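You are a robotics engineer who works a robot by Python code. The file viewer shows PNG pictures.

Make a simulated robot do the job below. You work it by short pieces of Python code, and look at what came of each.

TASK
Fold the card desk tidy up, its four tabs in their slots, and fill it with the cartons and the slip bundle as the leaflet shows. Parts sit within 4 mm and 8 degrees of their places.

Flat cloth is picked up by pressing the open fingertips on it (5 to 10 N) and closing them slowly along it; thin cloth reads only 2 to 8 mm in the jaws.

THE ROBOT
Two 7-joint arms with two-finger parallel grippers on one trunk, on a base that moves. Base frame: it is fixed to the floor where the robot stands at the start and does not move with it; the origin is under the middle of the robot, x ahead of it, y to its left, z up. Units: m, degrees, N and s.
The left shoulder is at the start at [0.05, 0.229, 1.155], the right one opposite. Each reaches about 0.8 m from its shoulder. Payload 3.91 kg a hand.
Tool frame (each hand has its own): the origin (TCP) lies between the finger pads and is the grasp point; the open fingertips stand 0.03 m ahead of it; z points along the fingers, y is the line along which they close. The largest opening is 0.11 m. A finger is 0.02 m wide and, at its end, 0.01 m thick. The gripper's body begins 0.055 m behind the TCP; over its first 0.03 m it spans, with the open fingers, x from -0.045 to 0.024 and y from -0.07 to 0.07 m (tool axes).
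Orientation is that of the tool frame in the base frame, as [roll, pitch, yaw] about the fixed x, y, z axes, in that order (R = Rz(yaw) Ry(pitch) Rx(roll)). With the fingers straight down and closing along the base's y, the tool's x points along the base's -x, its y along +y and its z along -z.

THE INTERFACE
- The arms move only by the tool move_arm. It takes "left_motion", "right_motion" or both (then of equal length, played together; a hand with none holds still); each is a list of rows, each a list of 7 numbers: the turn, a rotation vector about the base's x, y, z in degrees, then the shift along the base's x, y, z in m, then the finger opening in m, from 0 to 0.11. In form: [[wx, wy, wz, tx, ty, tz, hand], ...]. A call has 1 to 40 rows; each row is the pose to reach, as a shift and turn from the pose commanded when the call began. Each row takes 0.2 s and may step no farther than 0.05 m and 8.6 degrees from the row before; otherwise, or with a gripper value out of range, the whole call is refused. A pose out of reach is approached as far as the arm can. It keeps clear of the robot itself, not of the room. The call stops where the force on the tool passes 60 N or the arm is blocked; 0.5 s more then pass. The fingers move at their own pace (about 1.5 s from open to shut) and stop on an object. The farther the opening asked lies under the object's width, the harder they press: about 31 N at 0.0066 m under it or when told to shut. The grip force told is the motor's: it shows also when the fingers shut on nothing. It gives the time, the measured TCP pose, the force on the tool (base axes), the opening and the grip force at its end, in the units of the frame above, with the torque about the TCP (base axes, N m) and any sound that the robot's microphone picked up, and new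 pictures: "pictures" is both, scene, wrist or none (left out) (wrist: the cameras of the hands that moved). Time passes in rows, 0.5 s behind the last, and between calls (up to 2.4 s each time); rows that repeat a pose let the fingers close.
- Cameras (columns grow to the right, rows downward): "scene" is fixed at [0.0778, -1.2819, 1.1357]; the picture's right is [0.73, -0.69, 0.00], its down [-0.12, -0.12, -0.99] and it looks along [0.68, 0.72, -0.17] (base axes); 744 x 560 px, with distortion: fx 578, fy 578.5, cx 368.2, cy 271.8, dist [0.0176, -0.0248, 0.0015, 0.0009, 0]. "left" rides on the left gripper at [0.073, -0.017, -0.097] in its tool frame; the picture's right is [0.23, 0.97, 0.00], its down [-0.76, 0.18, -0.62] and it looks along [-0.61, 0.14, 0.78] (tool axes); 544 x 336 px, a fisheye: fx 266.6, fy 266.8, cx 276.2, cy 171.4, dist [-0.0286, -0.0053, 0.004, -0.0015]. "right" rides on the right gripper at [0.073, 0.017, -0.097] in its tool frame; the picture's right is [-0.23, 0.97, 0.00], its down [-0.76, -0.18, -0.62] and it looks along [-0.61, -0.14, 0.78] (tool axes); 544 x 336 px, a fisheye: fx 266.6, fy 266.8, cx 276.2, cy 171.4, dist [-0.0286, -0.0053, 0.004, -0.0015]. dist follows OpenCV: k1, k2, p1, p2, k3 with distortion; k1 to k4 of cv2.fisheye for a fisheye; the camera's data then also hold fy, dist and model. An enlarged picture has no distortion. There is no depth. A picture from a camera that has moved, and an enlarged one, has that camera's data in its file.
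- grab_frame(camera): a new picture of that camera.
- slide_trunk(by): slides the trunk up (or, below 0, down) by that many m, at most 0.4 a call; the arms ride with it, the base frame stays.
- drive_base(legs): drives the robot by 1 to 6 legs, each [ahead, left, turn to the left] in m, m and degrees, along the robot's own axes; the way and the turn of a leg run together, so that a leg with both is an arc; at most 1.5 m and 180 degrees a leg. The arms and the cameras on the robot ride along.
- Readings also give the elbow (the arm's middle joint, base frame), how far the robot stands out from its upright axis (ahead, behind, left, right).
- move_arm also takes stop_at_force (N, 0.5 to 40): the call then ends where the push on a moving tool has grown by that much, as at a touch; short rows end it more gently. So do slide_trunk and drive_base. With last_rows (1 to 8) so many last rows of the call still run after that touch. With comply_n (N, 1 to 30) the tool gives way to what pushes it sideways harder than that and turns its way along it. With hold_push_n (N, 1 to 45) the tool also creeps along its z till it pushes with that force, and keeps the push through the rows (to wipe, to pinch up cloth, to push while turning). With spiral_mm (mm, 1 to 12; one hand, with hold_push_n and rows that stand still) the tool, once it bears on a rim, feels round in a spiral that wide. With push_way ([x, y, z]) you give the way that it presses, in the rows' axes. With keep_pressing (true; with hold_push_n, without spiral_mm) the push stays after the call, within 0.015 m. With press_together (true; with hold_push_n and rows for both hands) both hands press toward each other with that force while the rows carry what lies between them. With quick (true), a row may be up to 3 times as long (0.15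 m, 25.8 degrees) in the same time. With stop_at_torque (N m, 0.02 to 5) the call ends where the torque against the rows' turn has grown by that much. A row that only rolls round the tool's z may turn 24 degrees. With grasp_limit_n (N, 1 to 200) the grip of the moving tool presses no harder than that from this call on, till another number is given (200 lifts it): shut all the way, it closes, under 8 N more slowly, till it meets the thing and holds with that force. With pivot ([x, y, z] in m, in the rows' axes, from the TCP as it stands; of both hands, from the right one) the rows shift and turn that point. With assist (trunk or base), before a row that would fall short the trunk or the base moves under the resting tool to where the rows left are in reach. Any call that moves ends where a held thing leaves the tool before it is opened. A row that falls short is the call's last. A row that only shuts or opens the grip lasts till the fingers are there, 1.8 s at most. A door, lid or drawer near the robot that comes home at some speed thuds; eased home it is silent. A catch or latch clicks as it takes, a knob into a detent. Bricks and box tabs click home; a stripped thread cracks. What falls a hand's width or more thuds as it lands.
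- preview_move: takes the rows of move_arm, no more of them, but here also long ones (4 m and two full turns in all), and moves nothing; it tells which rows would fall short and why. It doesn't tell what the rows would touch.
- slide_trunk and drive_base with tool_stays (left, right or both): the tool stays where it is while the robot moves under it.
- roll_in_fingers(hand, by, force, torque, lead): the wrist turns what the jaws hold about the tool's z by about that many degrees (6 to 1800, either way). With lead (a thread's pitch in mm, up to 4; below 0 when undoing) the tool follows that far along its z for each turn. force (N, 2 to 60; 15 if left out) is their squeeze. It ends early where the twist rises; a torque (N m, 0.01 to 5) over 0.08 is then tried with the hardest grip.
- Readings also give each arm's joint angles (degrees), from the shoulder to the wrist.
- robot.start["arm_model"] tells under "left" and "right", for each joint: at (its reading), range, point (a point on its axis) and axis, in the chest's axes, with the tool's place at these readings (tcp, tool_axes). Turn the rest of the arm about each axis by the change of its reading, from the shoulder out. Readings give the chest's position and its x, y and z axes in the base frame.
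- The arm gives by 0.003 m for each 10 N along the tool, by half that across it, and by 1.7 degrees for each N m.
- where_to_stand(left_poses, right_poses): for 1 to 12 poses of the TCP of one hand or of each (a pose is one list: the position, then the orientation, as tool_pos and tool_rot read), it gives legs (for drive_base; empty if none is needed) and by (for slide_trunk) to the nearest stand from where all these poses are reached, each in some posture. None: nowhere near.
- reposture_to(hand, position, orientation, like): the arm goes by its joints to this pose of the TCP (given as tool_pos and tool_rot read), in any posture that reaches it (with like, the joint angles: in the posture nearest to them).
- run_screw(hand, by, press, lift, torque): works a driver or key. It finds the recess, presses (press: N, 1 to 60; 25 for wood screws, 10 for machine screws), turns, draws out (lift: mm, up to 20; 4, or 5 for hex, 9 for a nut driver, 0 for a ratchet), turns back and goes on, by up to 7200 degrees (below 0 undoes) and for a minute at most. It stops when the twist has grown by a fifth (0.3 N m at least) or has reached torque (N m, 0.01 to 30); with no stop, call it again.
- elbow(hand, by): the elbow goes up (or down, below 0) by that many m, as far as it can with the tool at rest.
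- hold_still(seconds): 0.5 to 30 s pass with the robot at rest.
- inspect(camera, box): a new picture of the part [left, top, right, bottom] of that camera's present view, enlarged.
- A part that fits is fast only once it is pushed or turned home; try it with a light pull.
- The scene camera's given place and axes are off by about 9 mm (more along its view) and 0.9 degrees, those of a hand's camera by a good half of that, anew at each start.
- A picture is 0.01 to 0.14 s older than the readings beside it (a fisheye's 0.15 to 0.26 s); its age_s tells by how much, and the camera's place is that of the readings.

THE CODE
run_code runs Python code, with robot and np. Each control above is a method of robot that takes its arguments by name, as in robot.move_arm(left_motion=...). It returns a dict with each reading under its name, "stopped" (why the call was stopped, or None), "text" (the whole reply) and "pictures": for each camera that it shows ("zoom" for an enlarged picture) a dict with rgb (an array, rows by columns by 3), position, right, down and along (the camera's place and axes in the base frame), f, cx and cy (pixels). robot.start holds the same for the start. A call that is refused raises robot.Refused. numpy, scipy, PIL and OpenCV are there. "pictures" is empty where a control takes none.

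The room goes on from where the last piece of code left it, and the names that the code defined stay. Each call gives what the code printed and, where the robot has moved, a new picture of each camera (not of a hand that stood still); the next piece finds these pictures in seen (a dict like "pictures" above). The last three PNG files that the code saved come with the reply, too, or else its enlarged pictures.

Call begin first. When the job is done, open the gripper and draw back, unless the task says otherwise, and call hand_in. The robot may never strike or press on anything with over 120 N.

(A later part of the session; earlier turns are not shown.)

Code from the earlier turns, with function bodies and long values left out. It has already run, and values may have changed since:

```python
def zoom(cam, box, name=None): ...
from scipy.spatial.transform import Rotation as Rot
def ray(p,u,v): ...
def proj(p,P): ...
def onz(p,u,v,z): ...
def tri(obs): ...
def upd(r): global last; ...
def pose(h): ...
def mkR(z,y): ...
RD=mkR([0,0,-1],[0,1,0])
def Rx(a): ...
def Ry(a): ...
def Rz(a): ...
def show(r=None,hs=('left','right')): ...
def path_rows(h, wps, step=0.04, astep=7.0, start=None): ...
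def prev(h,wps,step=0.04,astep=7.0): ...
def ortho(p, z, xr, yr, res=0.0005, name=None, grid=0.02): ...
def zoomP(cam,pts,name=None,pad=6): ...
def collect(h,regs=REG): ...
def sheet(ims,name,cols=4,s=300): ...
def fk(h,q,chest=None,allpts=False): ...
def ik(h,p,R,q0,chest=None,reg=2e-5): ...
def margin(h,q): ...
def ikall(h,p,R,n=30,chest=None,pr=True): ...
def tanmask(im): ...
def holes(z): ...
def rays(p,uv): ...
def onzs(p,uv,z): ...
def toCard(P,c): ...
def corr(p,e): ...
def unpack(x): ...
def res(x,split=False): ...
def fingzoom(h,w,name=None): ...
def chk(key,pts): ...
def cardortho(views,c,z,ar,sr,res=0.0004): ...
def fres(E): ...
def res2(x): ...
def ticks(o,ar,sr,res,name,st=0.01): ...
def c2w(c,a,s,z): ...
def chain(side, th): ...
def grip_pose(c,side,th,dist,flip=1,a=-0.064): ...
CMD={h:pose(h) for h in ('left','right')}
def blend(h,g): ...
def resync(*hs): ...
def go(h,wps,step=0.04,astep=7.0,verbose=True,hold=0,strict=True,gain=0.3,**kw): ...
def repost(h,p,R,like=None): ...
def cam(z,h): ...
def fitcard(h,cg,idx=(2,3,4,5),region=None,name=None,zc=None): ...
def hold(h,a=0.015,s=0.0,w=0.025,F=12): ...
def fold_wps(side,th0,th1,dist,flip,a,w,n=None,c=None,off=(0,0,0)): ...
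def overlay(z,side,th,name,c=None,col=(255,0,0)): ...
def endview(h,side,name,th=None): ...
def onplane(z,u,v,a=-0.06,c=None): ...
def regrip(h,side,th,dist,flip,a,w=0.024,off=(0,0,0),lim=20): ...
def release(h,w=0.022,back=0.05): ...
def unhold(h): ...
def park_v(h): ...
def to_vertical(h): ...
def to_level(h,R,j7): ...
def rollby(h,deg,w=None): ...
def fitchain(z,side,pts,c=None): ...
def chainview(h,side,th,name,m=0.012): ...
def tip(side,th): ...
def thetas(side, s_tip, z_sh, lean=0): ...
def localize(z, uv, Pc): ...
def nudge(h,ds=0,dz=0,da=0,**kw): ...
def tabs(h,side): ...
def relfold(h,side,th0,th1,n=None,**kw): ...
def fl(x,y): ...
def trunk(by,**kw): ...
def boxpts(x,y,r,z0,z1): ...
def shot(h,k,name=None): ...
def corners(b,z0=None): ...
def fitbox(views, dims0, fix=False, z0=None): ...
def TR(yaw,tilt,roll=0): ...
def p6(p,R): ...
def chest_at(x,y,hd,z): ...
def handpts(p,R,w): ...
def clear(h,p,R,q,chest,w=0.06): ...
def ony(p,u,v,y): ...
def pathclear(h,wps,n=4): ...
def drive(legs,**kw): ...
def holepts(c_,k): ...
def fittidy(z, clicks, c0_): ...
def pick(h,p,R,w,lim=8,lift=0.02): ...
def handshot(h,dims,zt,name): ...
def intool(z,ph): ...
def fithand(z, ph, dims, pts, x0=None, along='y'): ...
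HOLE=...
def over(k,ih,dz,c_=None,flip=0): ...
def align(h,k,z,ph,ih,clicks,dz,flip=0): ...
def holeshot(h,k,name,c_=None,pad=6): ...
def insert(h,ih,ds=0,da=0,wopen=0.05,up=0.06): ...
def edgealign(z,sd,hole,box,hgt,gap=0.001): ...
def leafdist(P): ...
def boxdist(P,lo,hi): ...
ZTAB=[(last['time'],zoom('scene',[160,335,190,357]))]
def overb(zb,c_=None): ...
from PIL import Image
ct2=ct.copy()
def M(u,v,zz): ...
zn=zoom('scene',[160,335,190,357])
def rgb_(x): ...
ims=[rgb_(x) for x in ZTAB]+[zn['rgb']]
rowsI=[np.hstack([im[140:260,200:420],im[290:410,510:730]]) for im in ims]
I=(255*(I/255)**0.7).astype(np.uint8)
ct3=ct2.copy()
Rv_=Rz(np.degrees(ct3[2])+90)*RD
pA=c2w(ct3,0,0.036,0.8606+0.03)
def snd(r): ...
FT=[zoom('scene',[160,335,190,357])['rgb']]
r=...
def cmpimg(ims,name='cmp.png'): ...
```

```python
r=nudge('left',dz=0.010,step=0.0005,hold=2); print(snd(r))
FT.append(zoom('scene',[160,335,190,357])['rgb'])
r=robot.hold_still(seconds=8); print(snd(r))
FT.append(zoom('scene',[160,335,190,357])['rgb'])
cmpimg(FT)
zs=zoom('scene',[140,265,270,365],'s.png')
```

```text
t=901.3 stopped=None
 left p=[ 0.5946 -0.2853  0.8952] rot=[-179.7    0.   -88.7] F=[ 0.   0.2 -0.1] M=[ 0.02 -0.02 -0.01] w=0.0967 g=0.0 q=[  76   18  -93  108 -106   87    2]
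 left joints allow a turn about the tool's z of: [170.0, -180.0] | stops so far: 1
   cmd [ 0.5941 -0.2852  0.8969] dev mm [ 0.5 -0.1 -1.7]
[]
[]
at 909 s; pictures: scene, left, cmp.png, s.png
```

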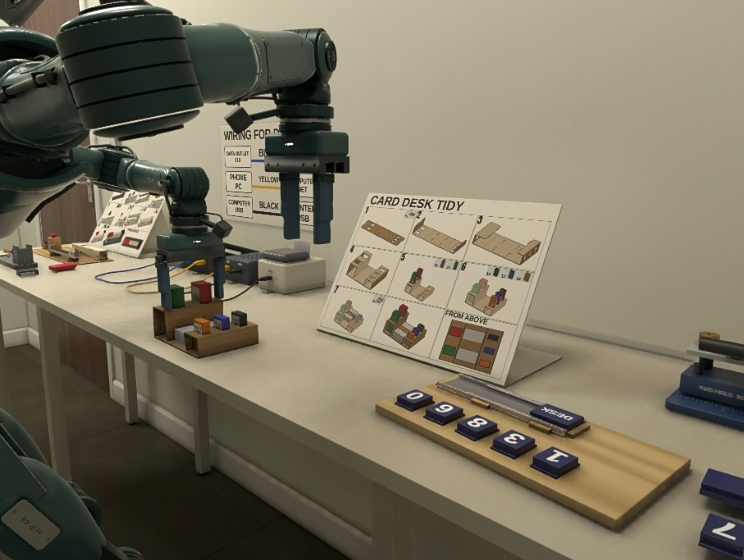

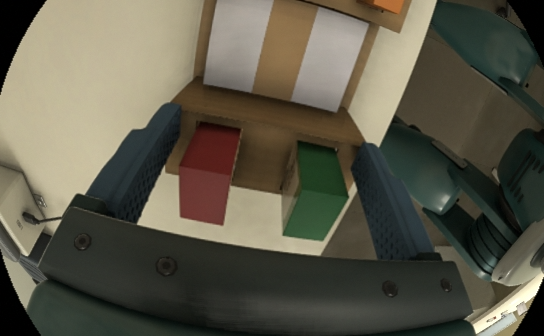

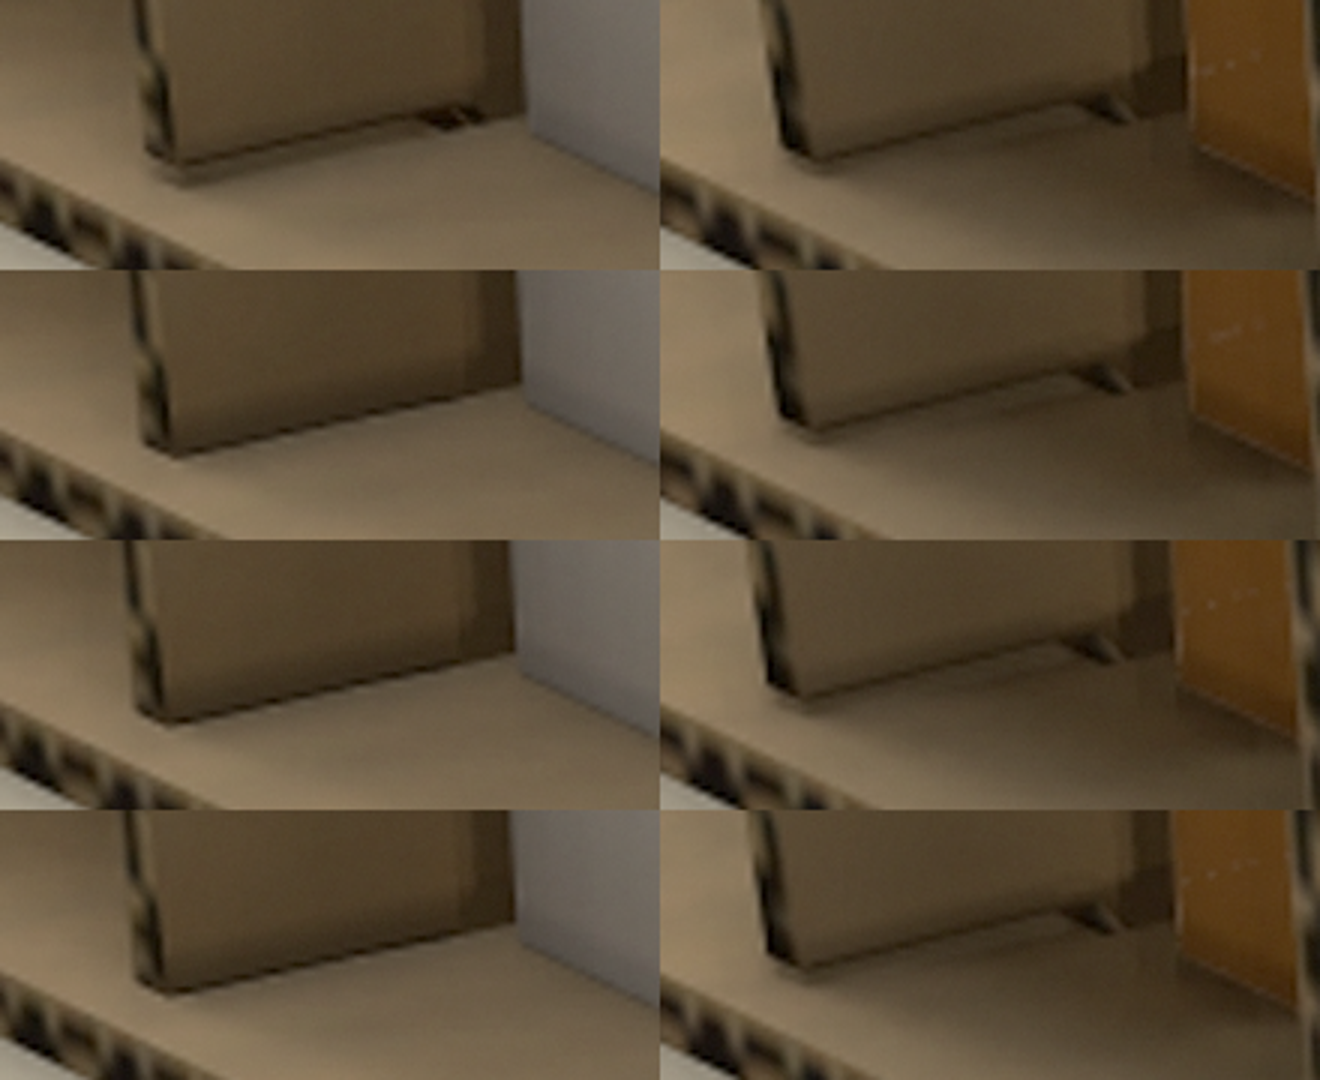

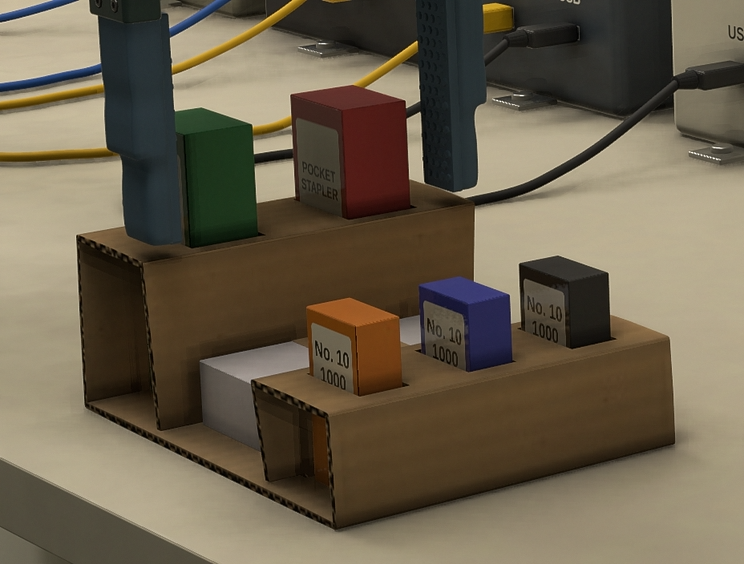

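```python
resync('left')
p,R=CMD['left']
r=go('left',(p+[0,0,0.045],Rv_,0.100),step=0.005,hold=1)
pB=c2w(ct3,0,-0.034,0.8366+0.03)
r=go('left',[(np.array([pB[0],pB[1],0.94]),Rv_,0.100),(pB+[0,0,0.03],Rv_,0.100)],step=0.015,hold=2)
r=go('left',[(pB+[0,0,0.007],Rv_,0.100)],step=0.003,hold=2,stop_at_force=3)
zs=zoom('scene',[140,265,270,365],'s.png')
```

```text
t=911.9 stopped=None
 left p=[ 0.5939 -0.2865  0.9421] rot=[179.8   0.  -88.7] F=[0.2 0.4 0.1] M=[ 0.   -0.01 -0.01] w=0.0996 g=0.0 q=[  80   19  -89  110 -100   91    2]
 left joints allow a turn about the tool's z of: [170.0, -170.0] | stops so far: 1
   cmd [ 0.5944 -0.2857  0.9408] dev mm [-0.5 -0.8  1.3]
t=914.0 stopped=None
 left p=[ 0.5959 -0.3558  0.8964] rot=[179.8   0.  -88.7] F=[ 0.8 -0.5  0.4] M=[-0.01  0.01 -0.01] w=0.0996 g=0.1 q=[  76    5  -93   96 -104   87    3]
 left joints allow a turn about the tool's z of: [170.0, -180.0] | stops so far: 1
   cmd [ 0.5956 -0.3558  0.8965] dev mm [ 0.3 -0.  -0.1]
t=916.2 stopped=None
 left p=[ 0.5961 -0.3552  0.8721] rot=[179.8   0.  -88.7] F=[ 0.1 -0.7 -0.5] M=[ 0.01 -0.02 -0.05] w=0.0996 g=0.0 q=[  74    5  -95   95 -106   85    3]
 left joints allow a turn about the tool's z of: [170.0, -190.0] | stops so far: 1
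   cmd [ 0.5956 -0.3556  0.8731] dev mm [ 0.5  0.4 -1. ]
at 916 s; pictures: scene, left, s.png
```

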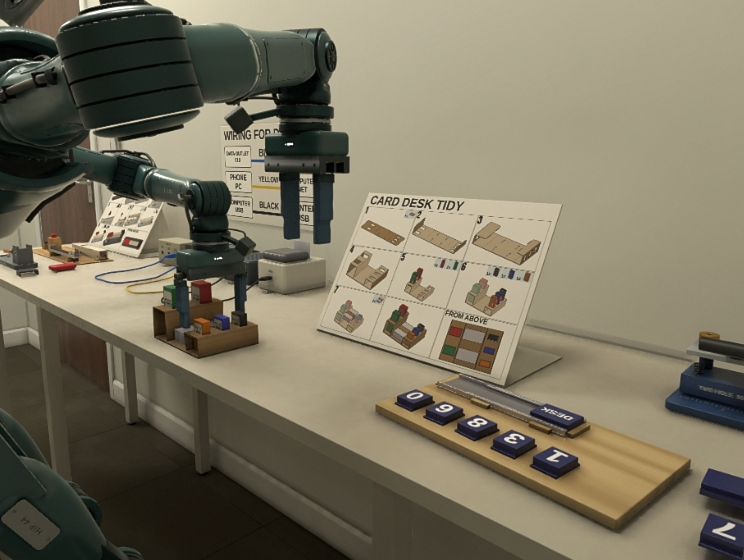

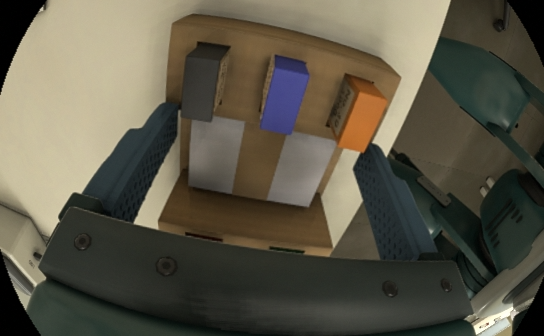

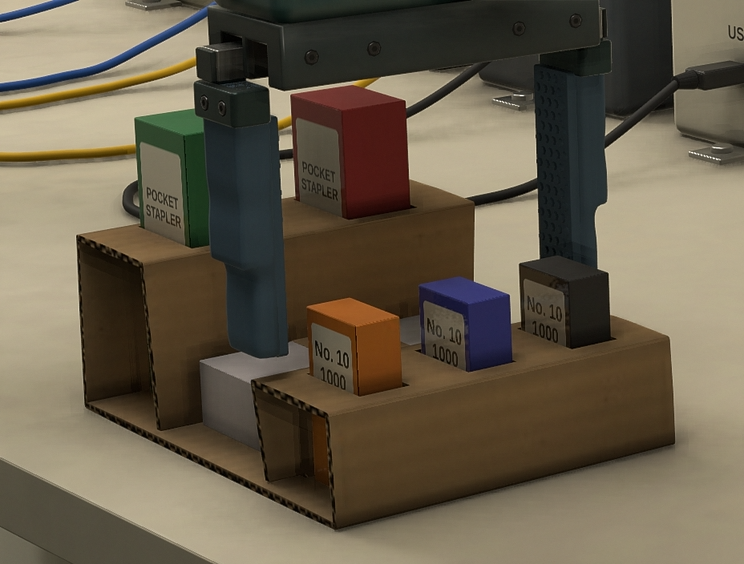

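```python
FT=[zoom('scene',[160,335,190,357])['rgb']]
r=nudge('left',dz=-0.012,step=0.0005,hold=1,stop_at_force=2); print(snd(r))
for i in range(9):
    r=nudge('left',dz=-0.0007,step=0.0004,hold=3,verbose=False,stop_at_force=10)
    F=r.get('left_mean force',r['left_ft_force']); print(r['left_tool_pos'],F,snd(r),r['stopped'])
    if F[2]>7.0: break
FT.append(zoom('scene',[160,335,190,357])['rgb'])
r=nudge('left',dz=0.012,step=0.0005,hold=2); print(snd(r))
FT.append(zoom('scene',[160,335,190,357])['rgb'])
cmpimg(FT)
zs=zoom('scene',[140,265,270,365],'s.png')
```

```text
t=920.2 stopped=stopped in row 17 (left hand): the force on the tool changed by as much as was asked; the commanded pose now lies on the row's line, as far along as the tool got
 left p=[ 0.5938 -0.3547  0.8669] rot=[179.8   0.  -88.7] F=[-0.1  0.2  0.7] M=[ 0.01 -0.04  0.03] w=0.0999 g=0.1 q=[  73    5  -95   95 -107   85    3]
 left joints allow a turn about the tool's z of: [170.0, -190.0] | stops so far: 1 | stopped in row 17 (left hand): the force on the tool changed by as much as was asked; the commanded pose now lies on the row's line, as far along as the tool got
   cmd [ 0.5938 -0.3547  0.8669] dev mm [0. 0. 0.]
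[]
[0.5942, -0.3551, 0.8668] [-1.41, 1.54, 2.43] [] None
[0.5942, -0.3551, 0.8667] [-0.73, 0.75, 2.37] [] None
[0.5959, -0.3556, 0.8675] [-1.47, -0.46, 2.45] [] None
[0.5958, -0.3556, 0.8673] [-1.04, 1.26, 4.42] [] None
[0.5961, -0.3559, 0.8672] [-2.1, 1.75, 5.13] [] None
[0.5947, -0.3564, 0.8667] [-1.33, 1.97, 6.4] [] None
[0.5947, -0.3565, 0.8666] [-0.18, 3.18, 9.43] [] None
t=934.0 stopped=None
 left p=[ 0.5951 -0.3557  0.874 ] rot=[179.8   0.  -88.7] F=[-0.1  0.  -0.7] M=[0.03 0.   0.  ] w=0.0998 g=0.1 q=[  74    5  -95   95 -106   85    3]
 left joints allow a turn about the tool's z of: [170.0, -190.0] | stops so far: 1
   cmd [ 0.5938 -0.3547  0.874 ] dev mm [ 1.3 -1.   0. ]
[]
at 934 s; pictures: scene, cmp.png, s.png
```

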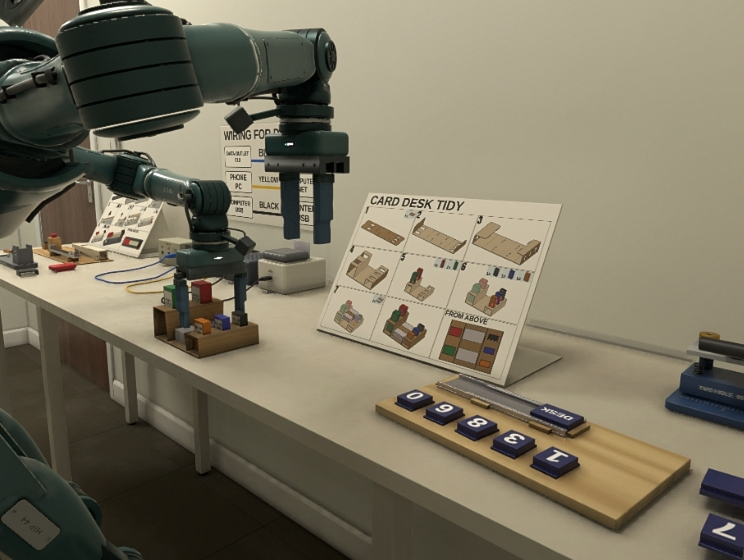

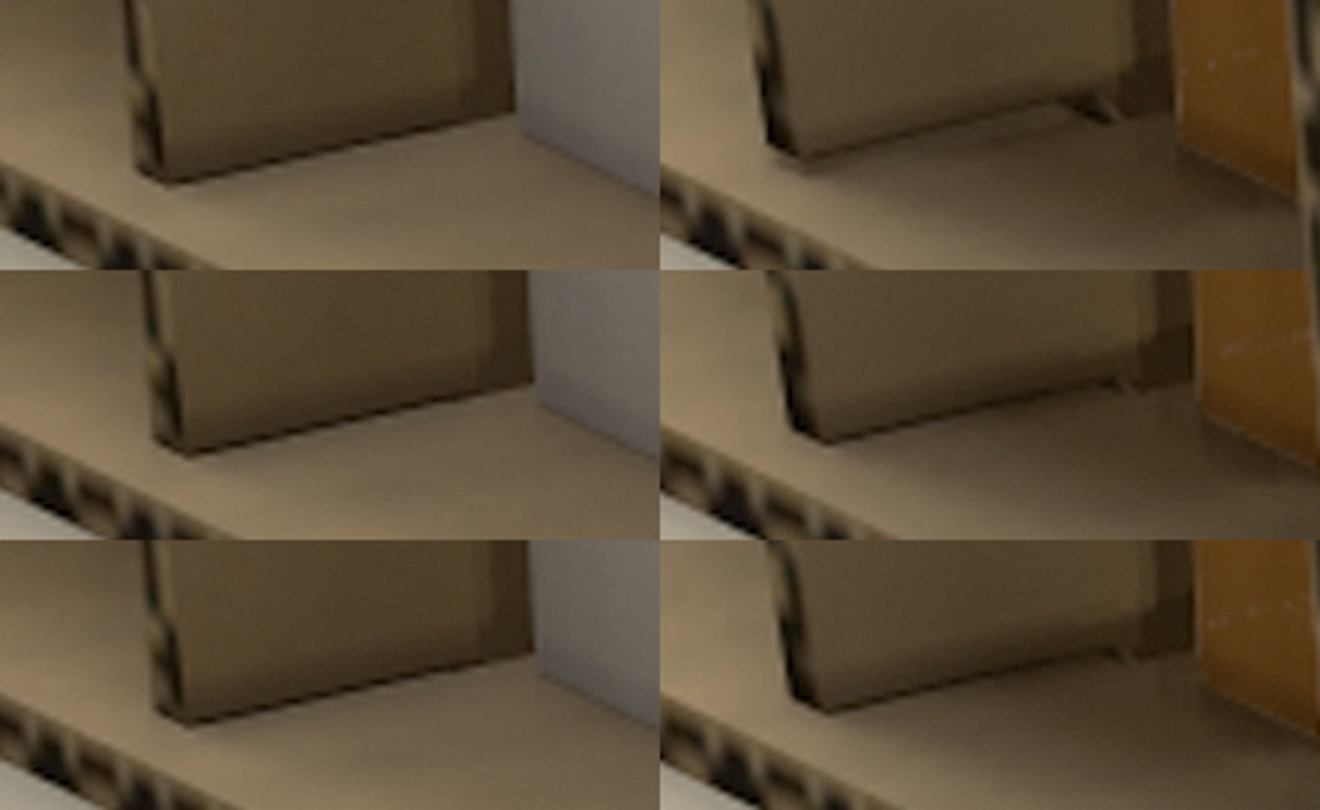

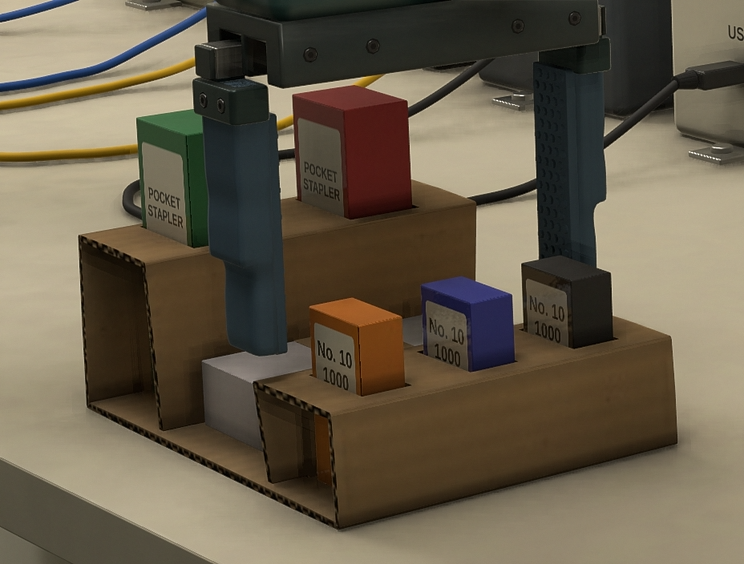

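```python
p,R=CMD['left']
r=go('left',(p+[0,0,0.03],Rv_,0.100),step=0.005)
r=go('left',(p+[0,0,0.10],Rv_,0.106),step=0.015)
R=Rv_*Rot.from_euler('y',22,degrees=True)
camp=np.array([ct3[0],ct3[1],1.085]); p=camp-R.apply([0.073,-0.017,-0.097])
r=go('left',[(p,R,0.106)],step=0.02,astep=5,hold=3)
pts=[c2w(ct2,a,s,z) for a in(-0.065,0.065) for s in(-0.09,0.09) for z in (0.80,0.88)]
zt=zoomP('left',pts,pad=2)
Image.fromarray(zt['rgb']).resize((zt['rgb'].shape[1]*2,zt['rgb'].shape[0]*2),Image.LANCZOS).save('top.png')
```

```text
t=935.9 stopped=None
 left p=[ 0.5942 -0.3557  0.9045] rot=[179.8   0.  -88.7] F=[-0.2  0.1 -0.2] M=[ 0.01  0.03 -0.04] w=0.0998 g=0.0 q=[  77    6  -92   97 -103   88    4]
 left joints allow a turn about the tool's z of: [170.0, -180.0] | stops so far: 1
   cmd [ 0.5939 -0.355   0.9041] dev mm [ 0.3 -0.7  0.4]
t=937.2 stopped=None
 left p=[ 0.5956 -0.3551  0.9744] rot=[-179.9    0.3  -88.6] F=[-0.3 -0.1 -0.4] M=[-0.01 -0.01  0.02] w=0.1056 g=0.1 q=[ 83   5 -86  99 -96  94   5]
 left joints allow a turn about the tool's z of: [170.0, -170.0] | stops so far: 1
   cmd [ 0.5943 -0.3548  0.9741] dev mm [ 1.3 -0.3  0.3]
t=938.9 stopped=None
 left p=[ 0.5778 -0.2928  0.9672] rot=[-179.8  -22.1  -88.8] F=[ 0.5  0.3 -0.1] M=[-0.04  0.   -0.01] w=0.1056 g=0.0 q=[  73   31  -80  122 -102   76    0]
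 left joints allow a turn about the tool's z of: [170.0, -190.0] | stops so far: 1
   cmd [ 0.5772 -0.2914  0.9676] dev mm [ 0.6 -1.4 -0.4]
at 939 s; pictures: scene, left, top.png
```

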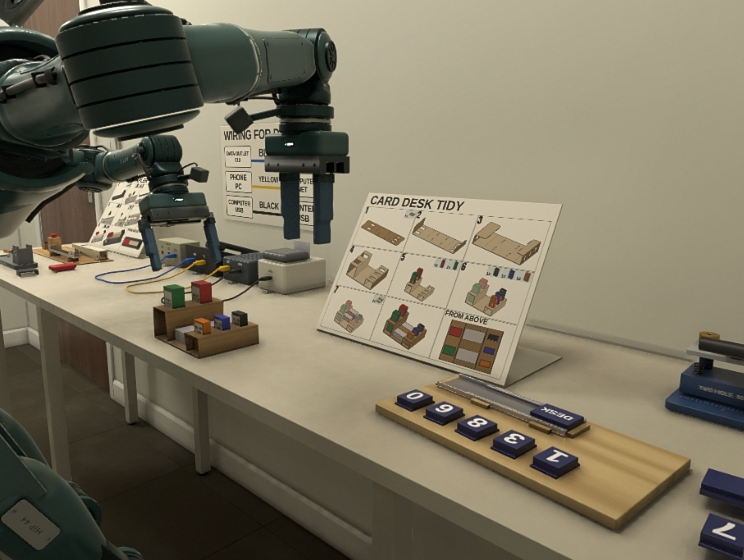

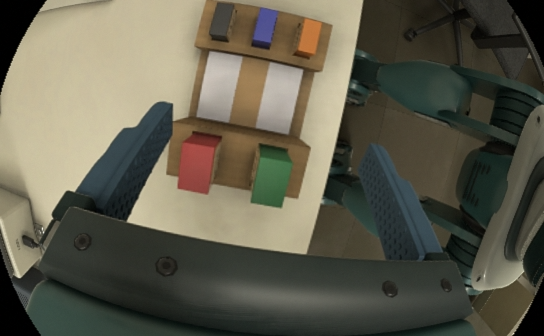

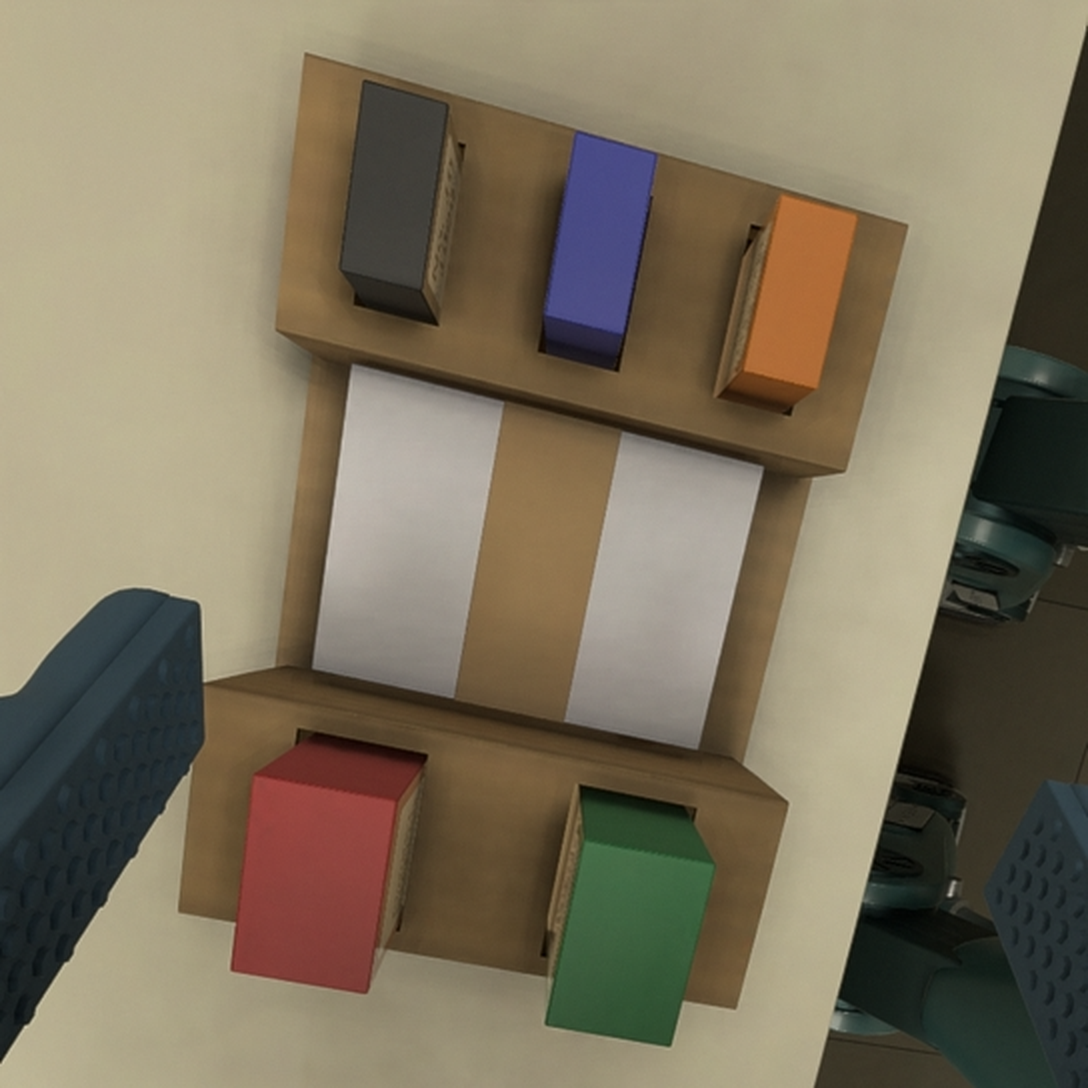

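```python
z=cam(zt,'left')
G={'base':([(311,357),(813,477),(743,761),(276,666)],0.8028),
'low top':([(305,53),(908,225),(846,471),(276,329)],0.8366),
'tall top':([(201,684),(789,802),(737,1009),(179,911)],0.8606),
'bundle':([(352,364),(763,466),(698,749),(313,668)],0.8248),
'black':([(364,80),(449,103),(423,290),(341,269)],0.8578),
'blue':([(576,131),(657,154),(622,336),(544,317)],0.8578),
'orange':([(780,195),(857,213),(818,390),(739,371)],0.8578),
'red':([(255,775),(396,800),(367,993),(231,970)],0.897),
'green':([(582,838),(713,865),(670,1047),(545,1024)],0.897)}
c_=None
for k,(uv,zz) in G.items():
    Q=np.array([M(u,v,zz) for u,v in uv]); e=(Q[0]-Q[1]+Q[3]-Q[2])/2; f=(Q[3]-Q[0]+Q[2]-Q[1])/2
    if c_ is None: c_=Q.mean(0)
    tgt=np.array(HOLE[k][1:3])*1000 if k in HOLE else {'low top':[0,-58.6],'tall top':[0,58.6]}.get(k,[0,0])
    print(k,'off mm',(Q.mean(0)-c_-tgt).round(1),'size',np.linalg.norm(e).round(1),np.linalg.norm(f).round(1),'yaw',np.degrees(np.arctan2(-f[0],f[1])).round(1))
p,R=CMD['left']
wp=[(p+[0,0,0.05],Rv_,0.106),(np.array([0.52,-0.08,1.07]),Rv_,0.106)]
print(prev('left',wp)['text'])
r=go('left',wp,step=0.025,astep=5,hold=2)
r=go('right',(CMD['right'][0],CMD['right'][1],0.10),hold=3)
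FT=[zoom('scene',[160,335,190,357])['rgb']]
r=robot.hold_still(seconds=30); print(snd(r))
FT.append(zoom('scene',[160,335,190,357])['rgb'])
cmpimg(FT)
zs=zoom('scene',[140,265,270,365],'s.png')
```

```text
base off mm [0. 0.] size 119.3 70.6 yaw 0.0
low top off mm [-0.   0.9] size 118.9 47.3 yaw 0.1
tall top off mm [ 0.2 -1. ] size 118.9 47.0 yaw 0.3
bundle off mm [ 1.4 -0.6] size 90.1 64.1 yaw 0.0
black off mm [-0.2  0.5] size 14.5 29.5 yaw 0.2
blue off mm [ 0.1 -0.6] size 14.6 29.9 yaw -0.1
orange off mm [-0.6  0. ] size 15.0 29.9 yaw 0.2
red off mm [-0.5  0.1] size 23.2 35.2 yaw -0.0
green off mm [0.7 0.6] size 23.4 35.3 yaw 0.3
every row is in reach
every row is in reach
t=942.4 stopped=None
 left p=[ 0.5204 -0.0797  1.0709] rot=[179.9   0.1 -88.8] F=[ 0.9 -0.2 -0.2] M=[-0.06  0.03  0.  ] w=0.1056 g=0.0 q=[ 88  62 -67 140 -74 104 -10]
 left joints allow a turn about the tool's z of: [160.0, -180.0] | stops so far: 1
   cmd [ 0.5201 -0.0799  1.0703] dev mm [0.3 0.2 0.6]
t=944.0 stopped=None
 right p=[ 0.5424 -0.6989  1.0597] rot=[-179.8   -0.2 -179.8] F=[-0.2 -0.1 -0.1] M=[ 0.01 -0.05  0.01] w=0.1000 g=0.1 q=[  77   95  -63  125  -81  101 -149]
 right joints allow a turn about the tool's z of: [320.0, -20.0] | stops so far: 1
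   cmd [ 0.5423 -0.6988  1.0596] dev mm [ 0.1 -0.1  0.1]
[]
at 974 s; pictures: scene, right, left, cmp.png, s.png
```

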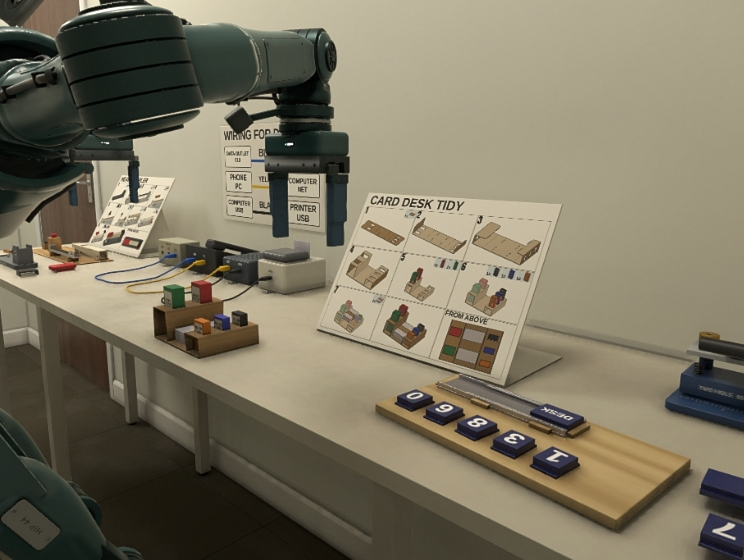

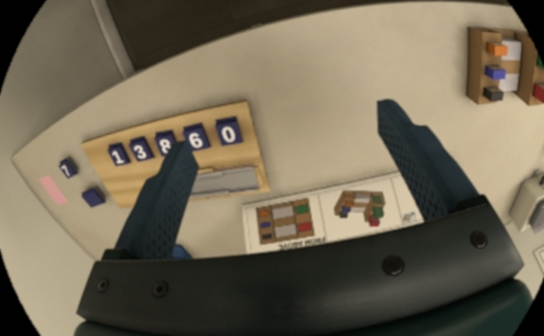

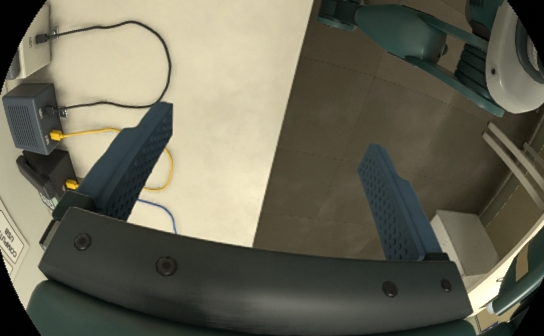

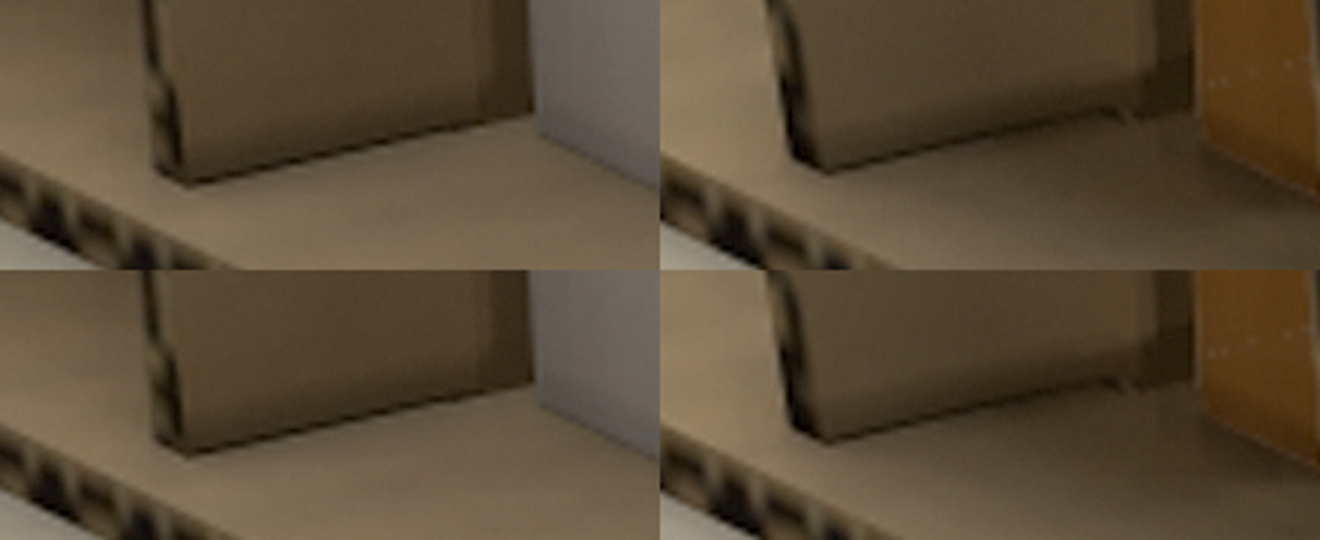

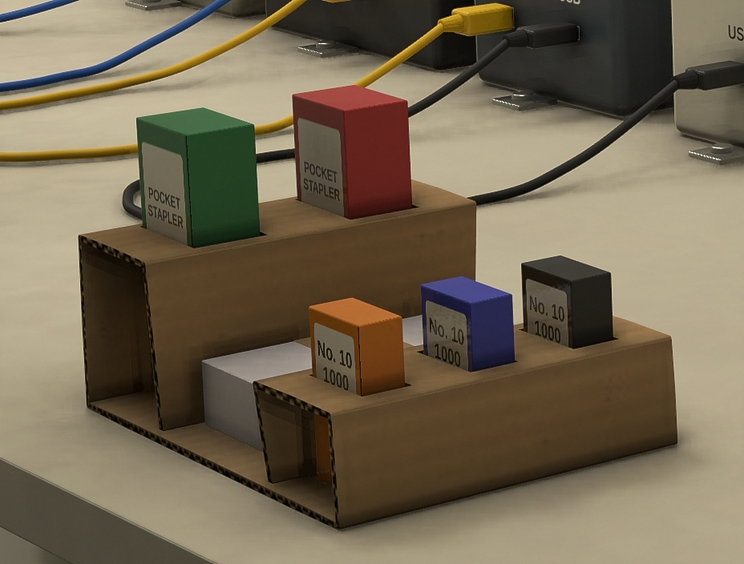

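```python
a0=robot.start['pictures']['scene']['rgb']; a1=robot.grab_frame(camera='scene')['pictures']['scene']['rgb']
Image.fromarray(np.vstack([a0[150:],a1[150:]])).resize((1116,1230),Image.LANCZOS).save('room.png')
```

```text
at 974 s; pictures: room.png
```

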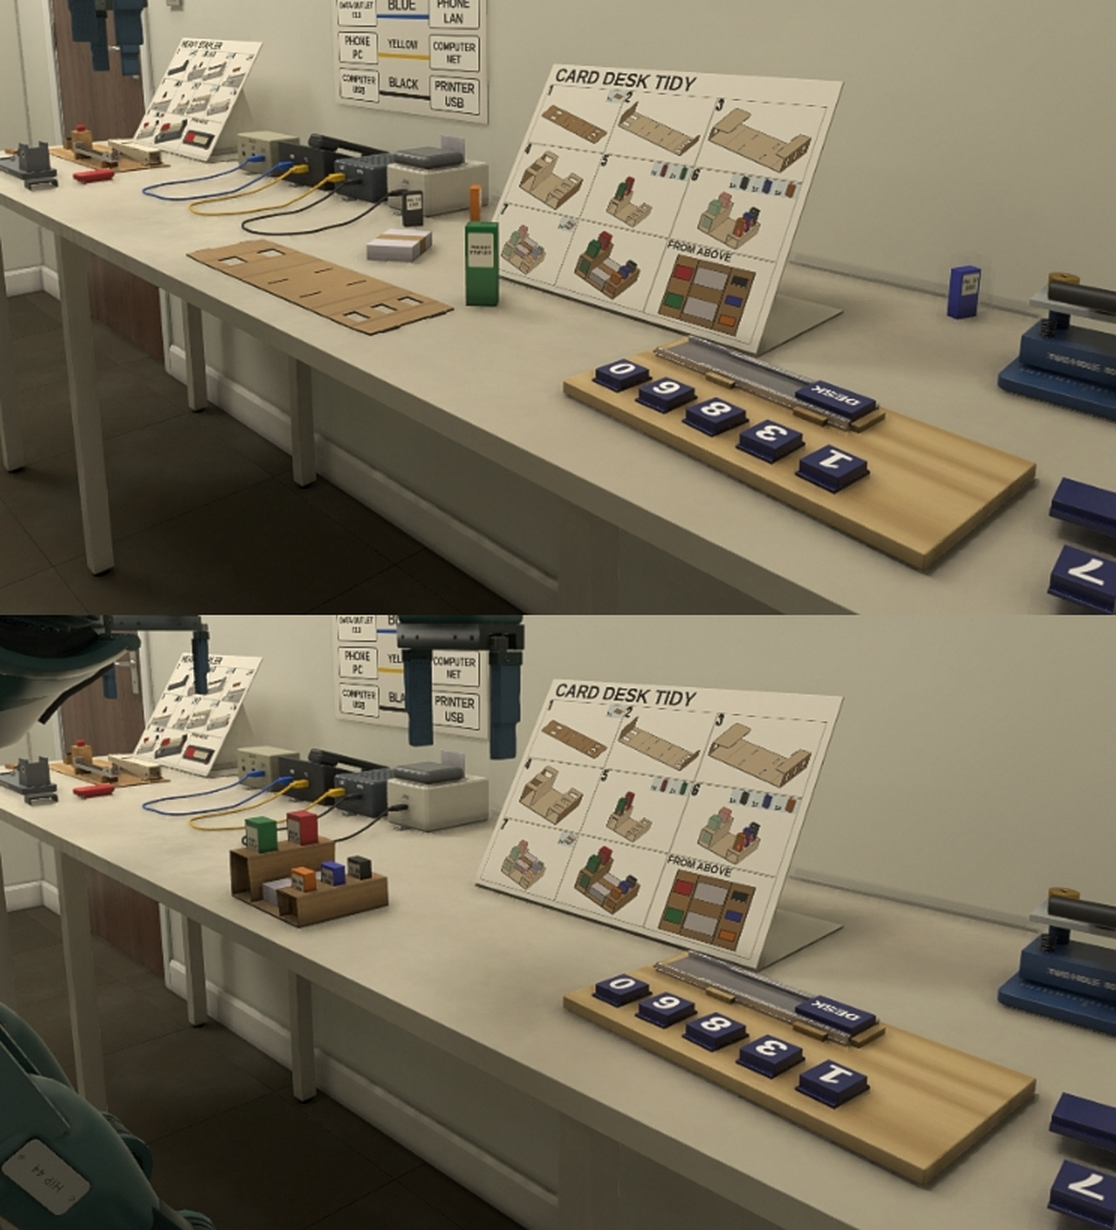

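Request:
hand_in()

```text
Handed in.
```

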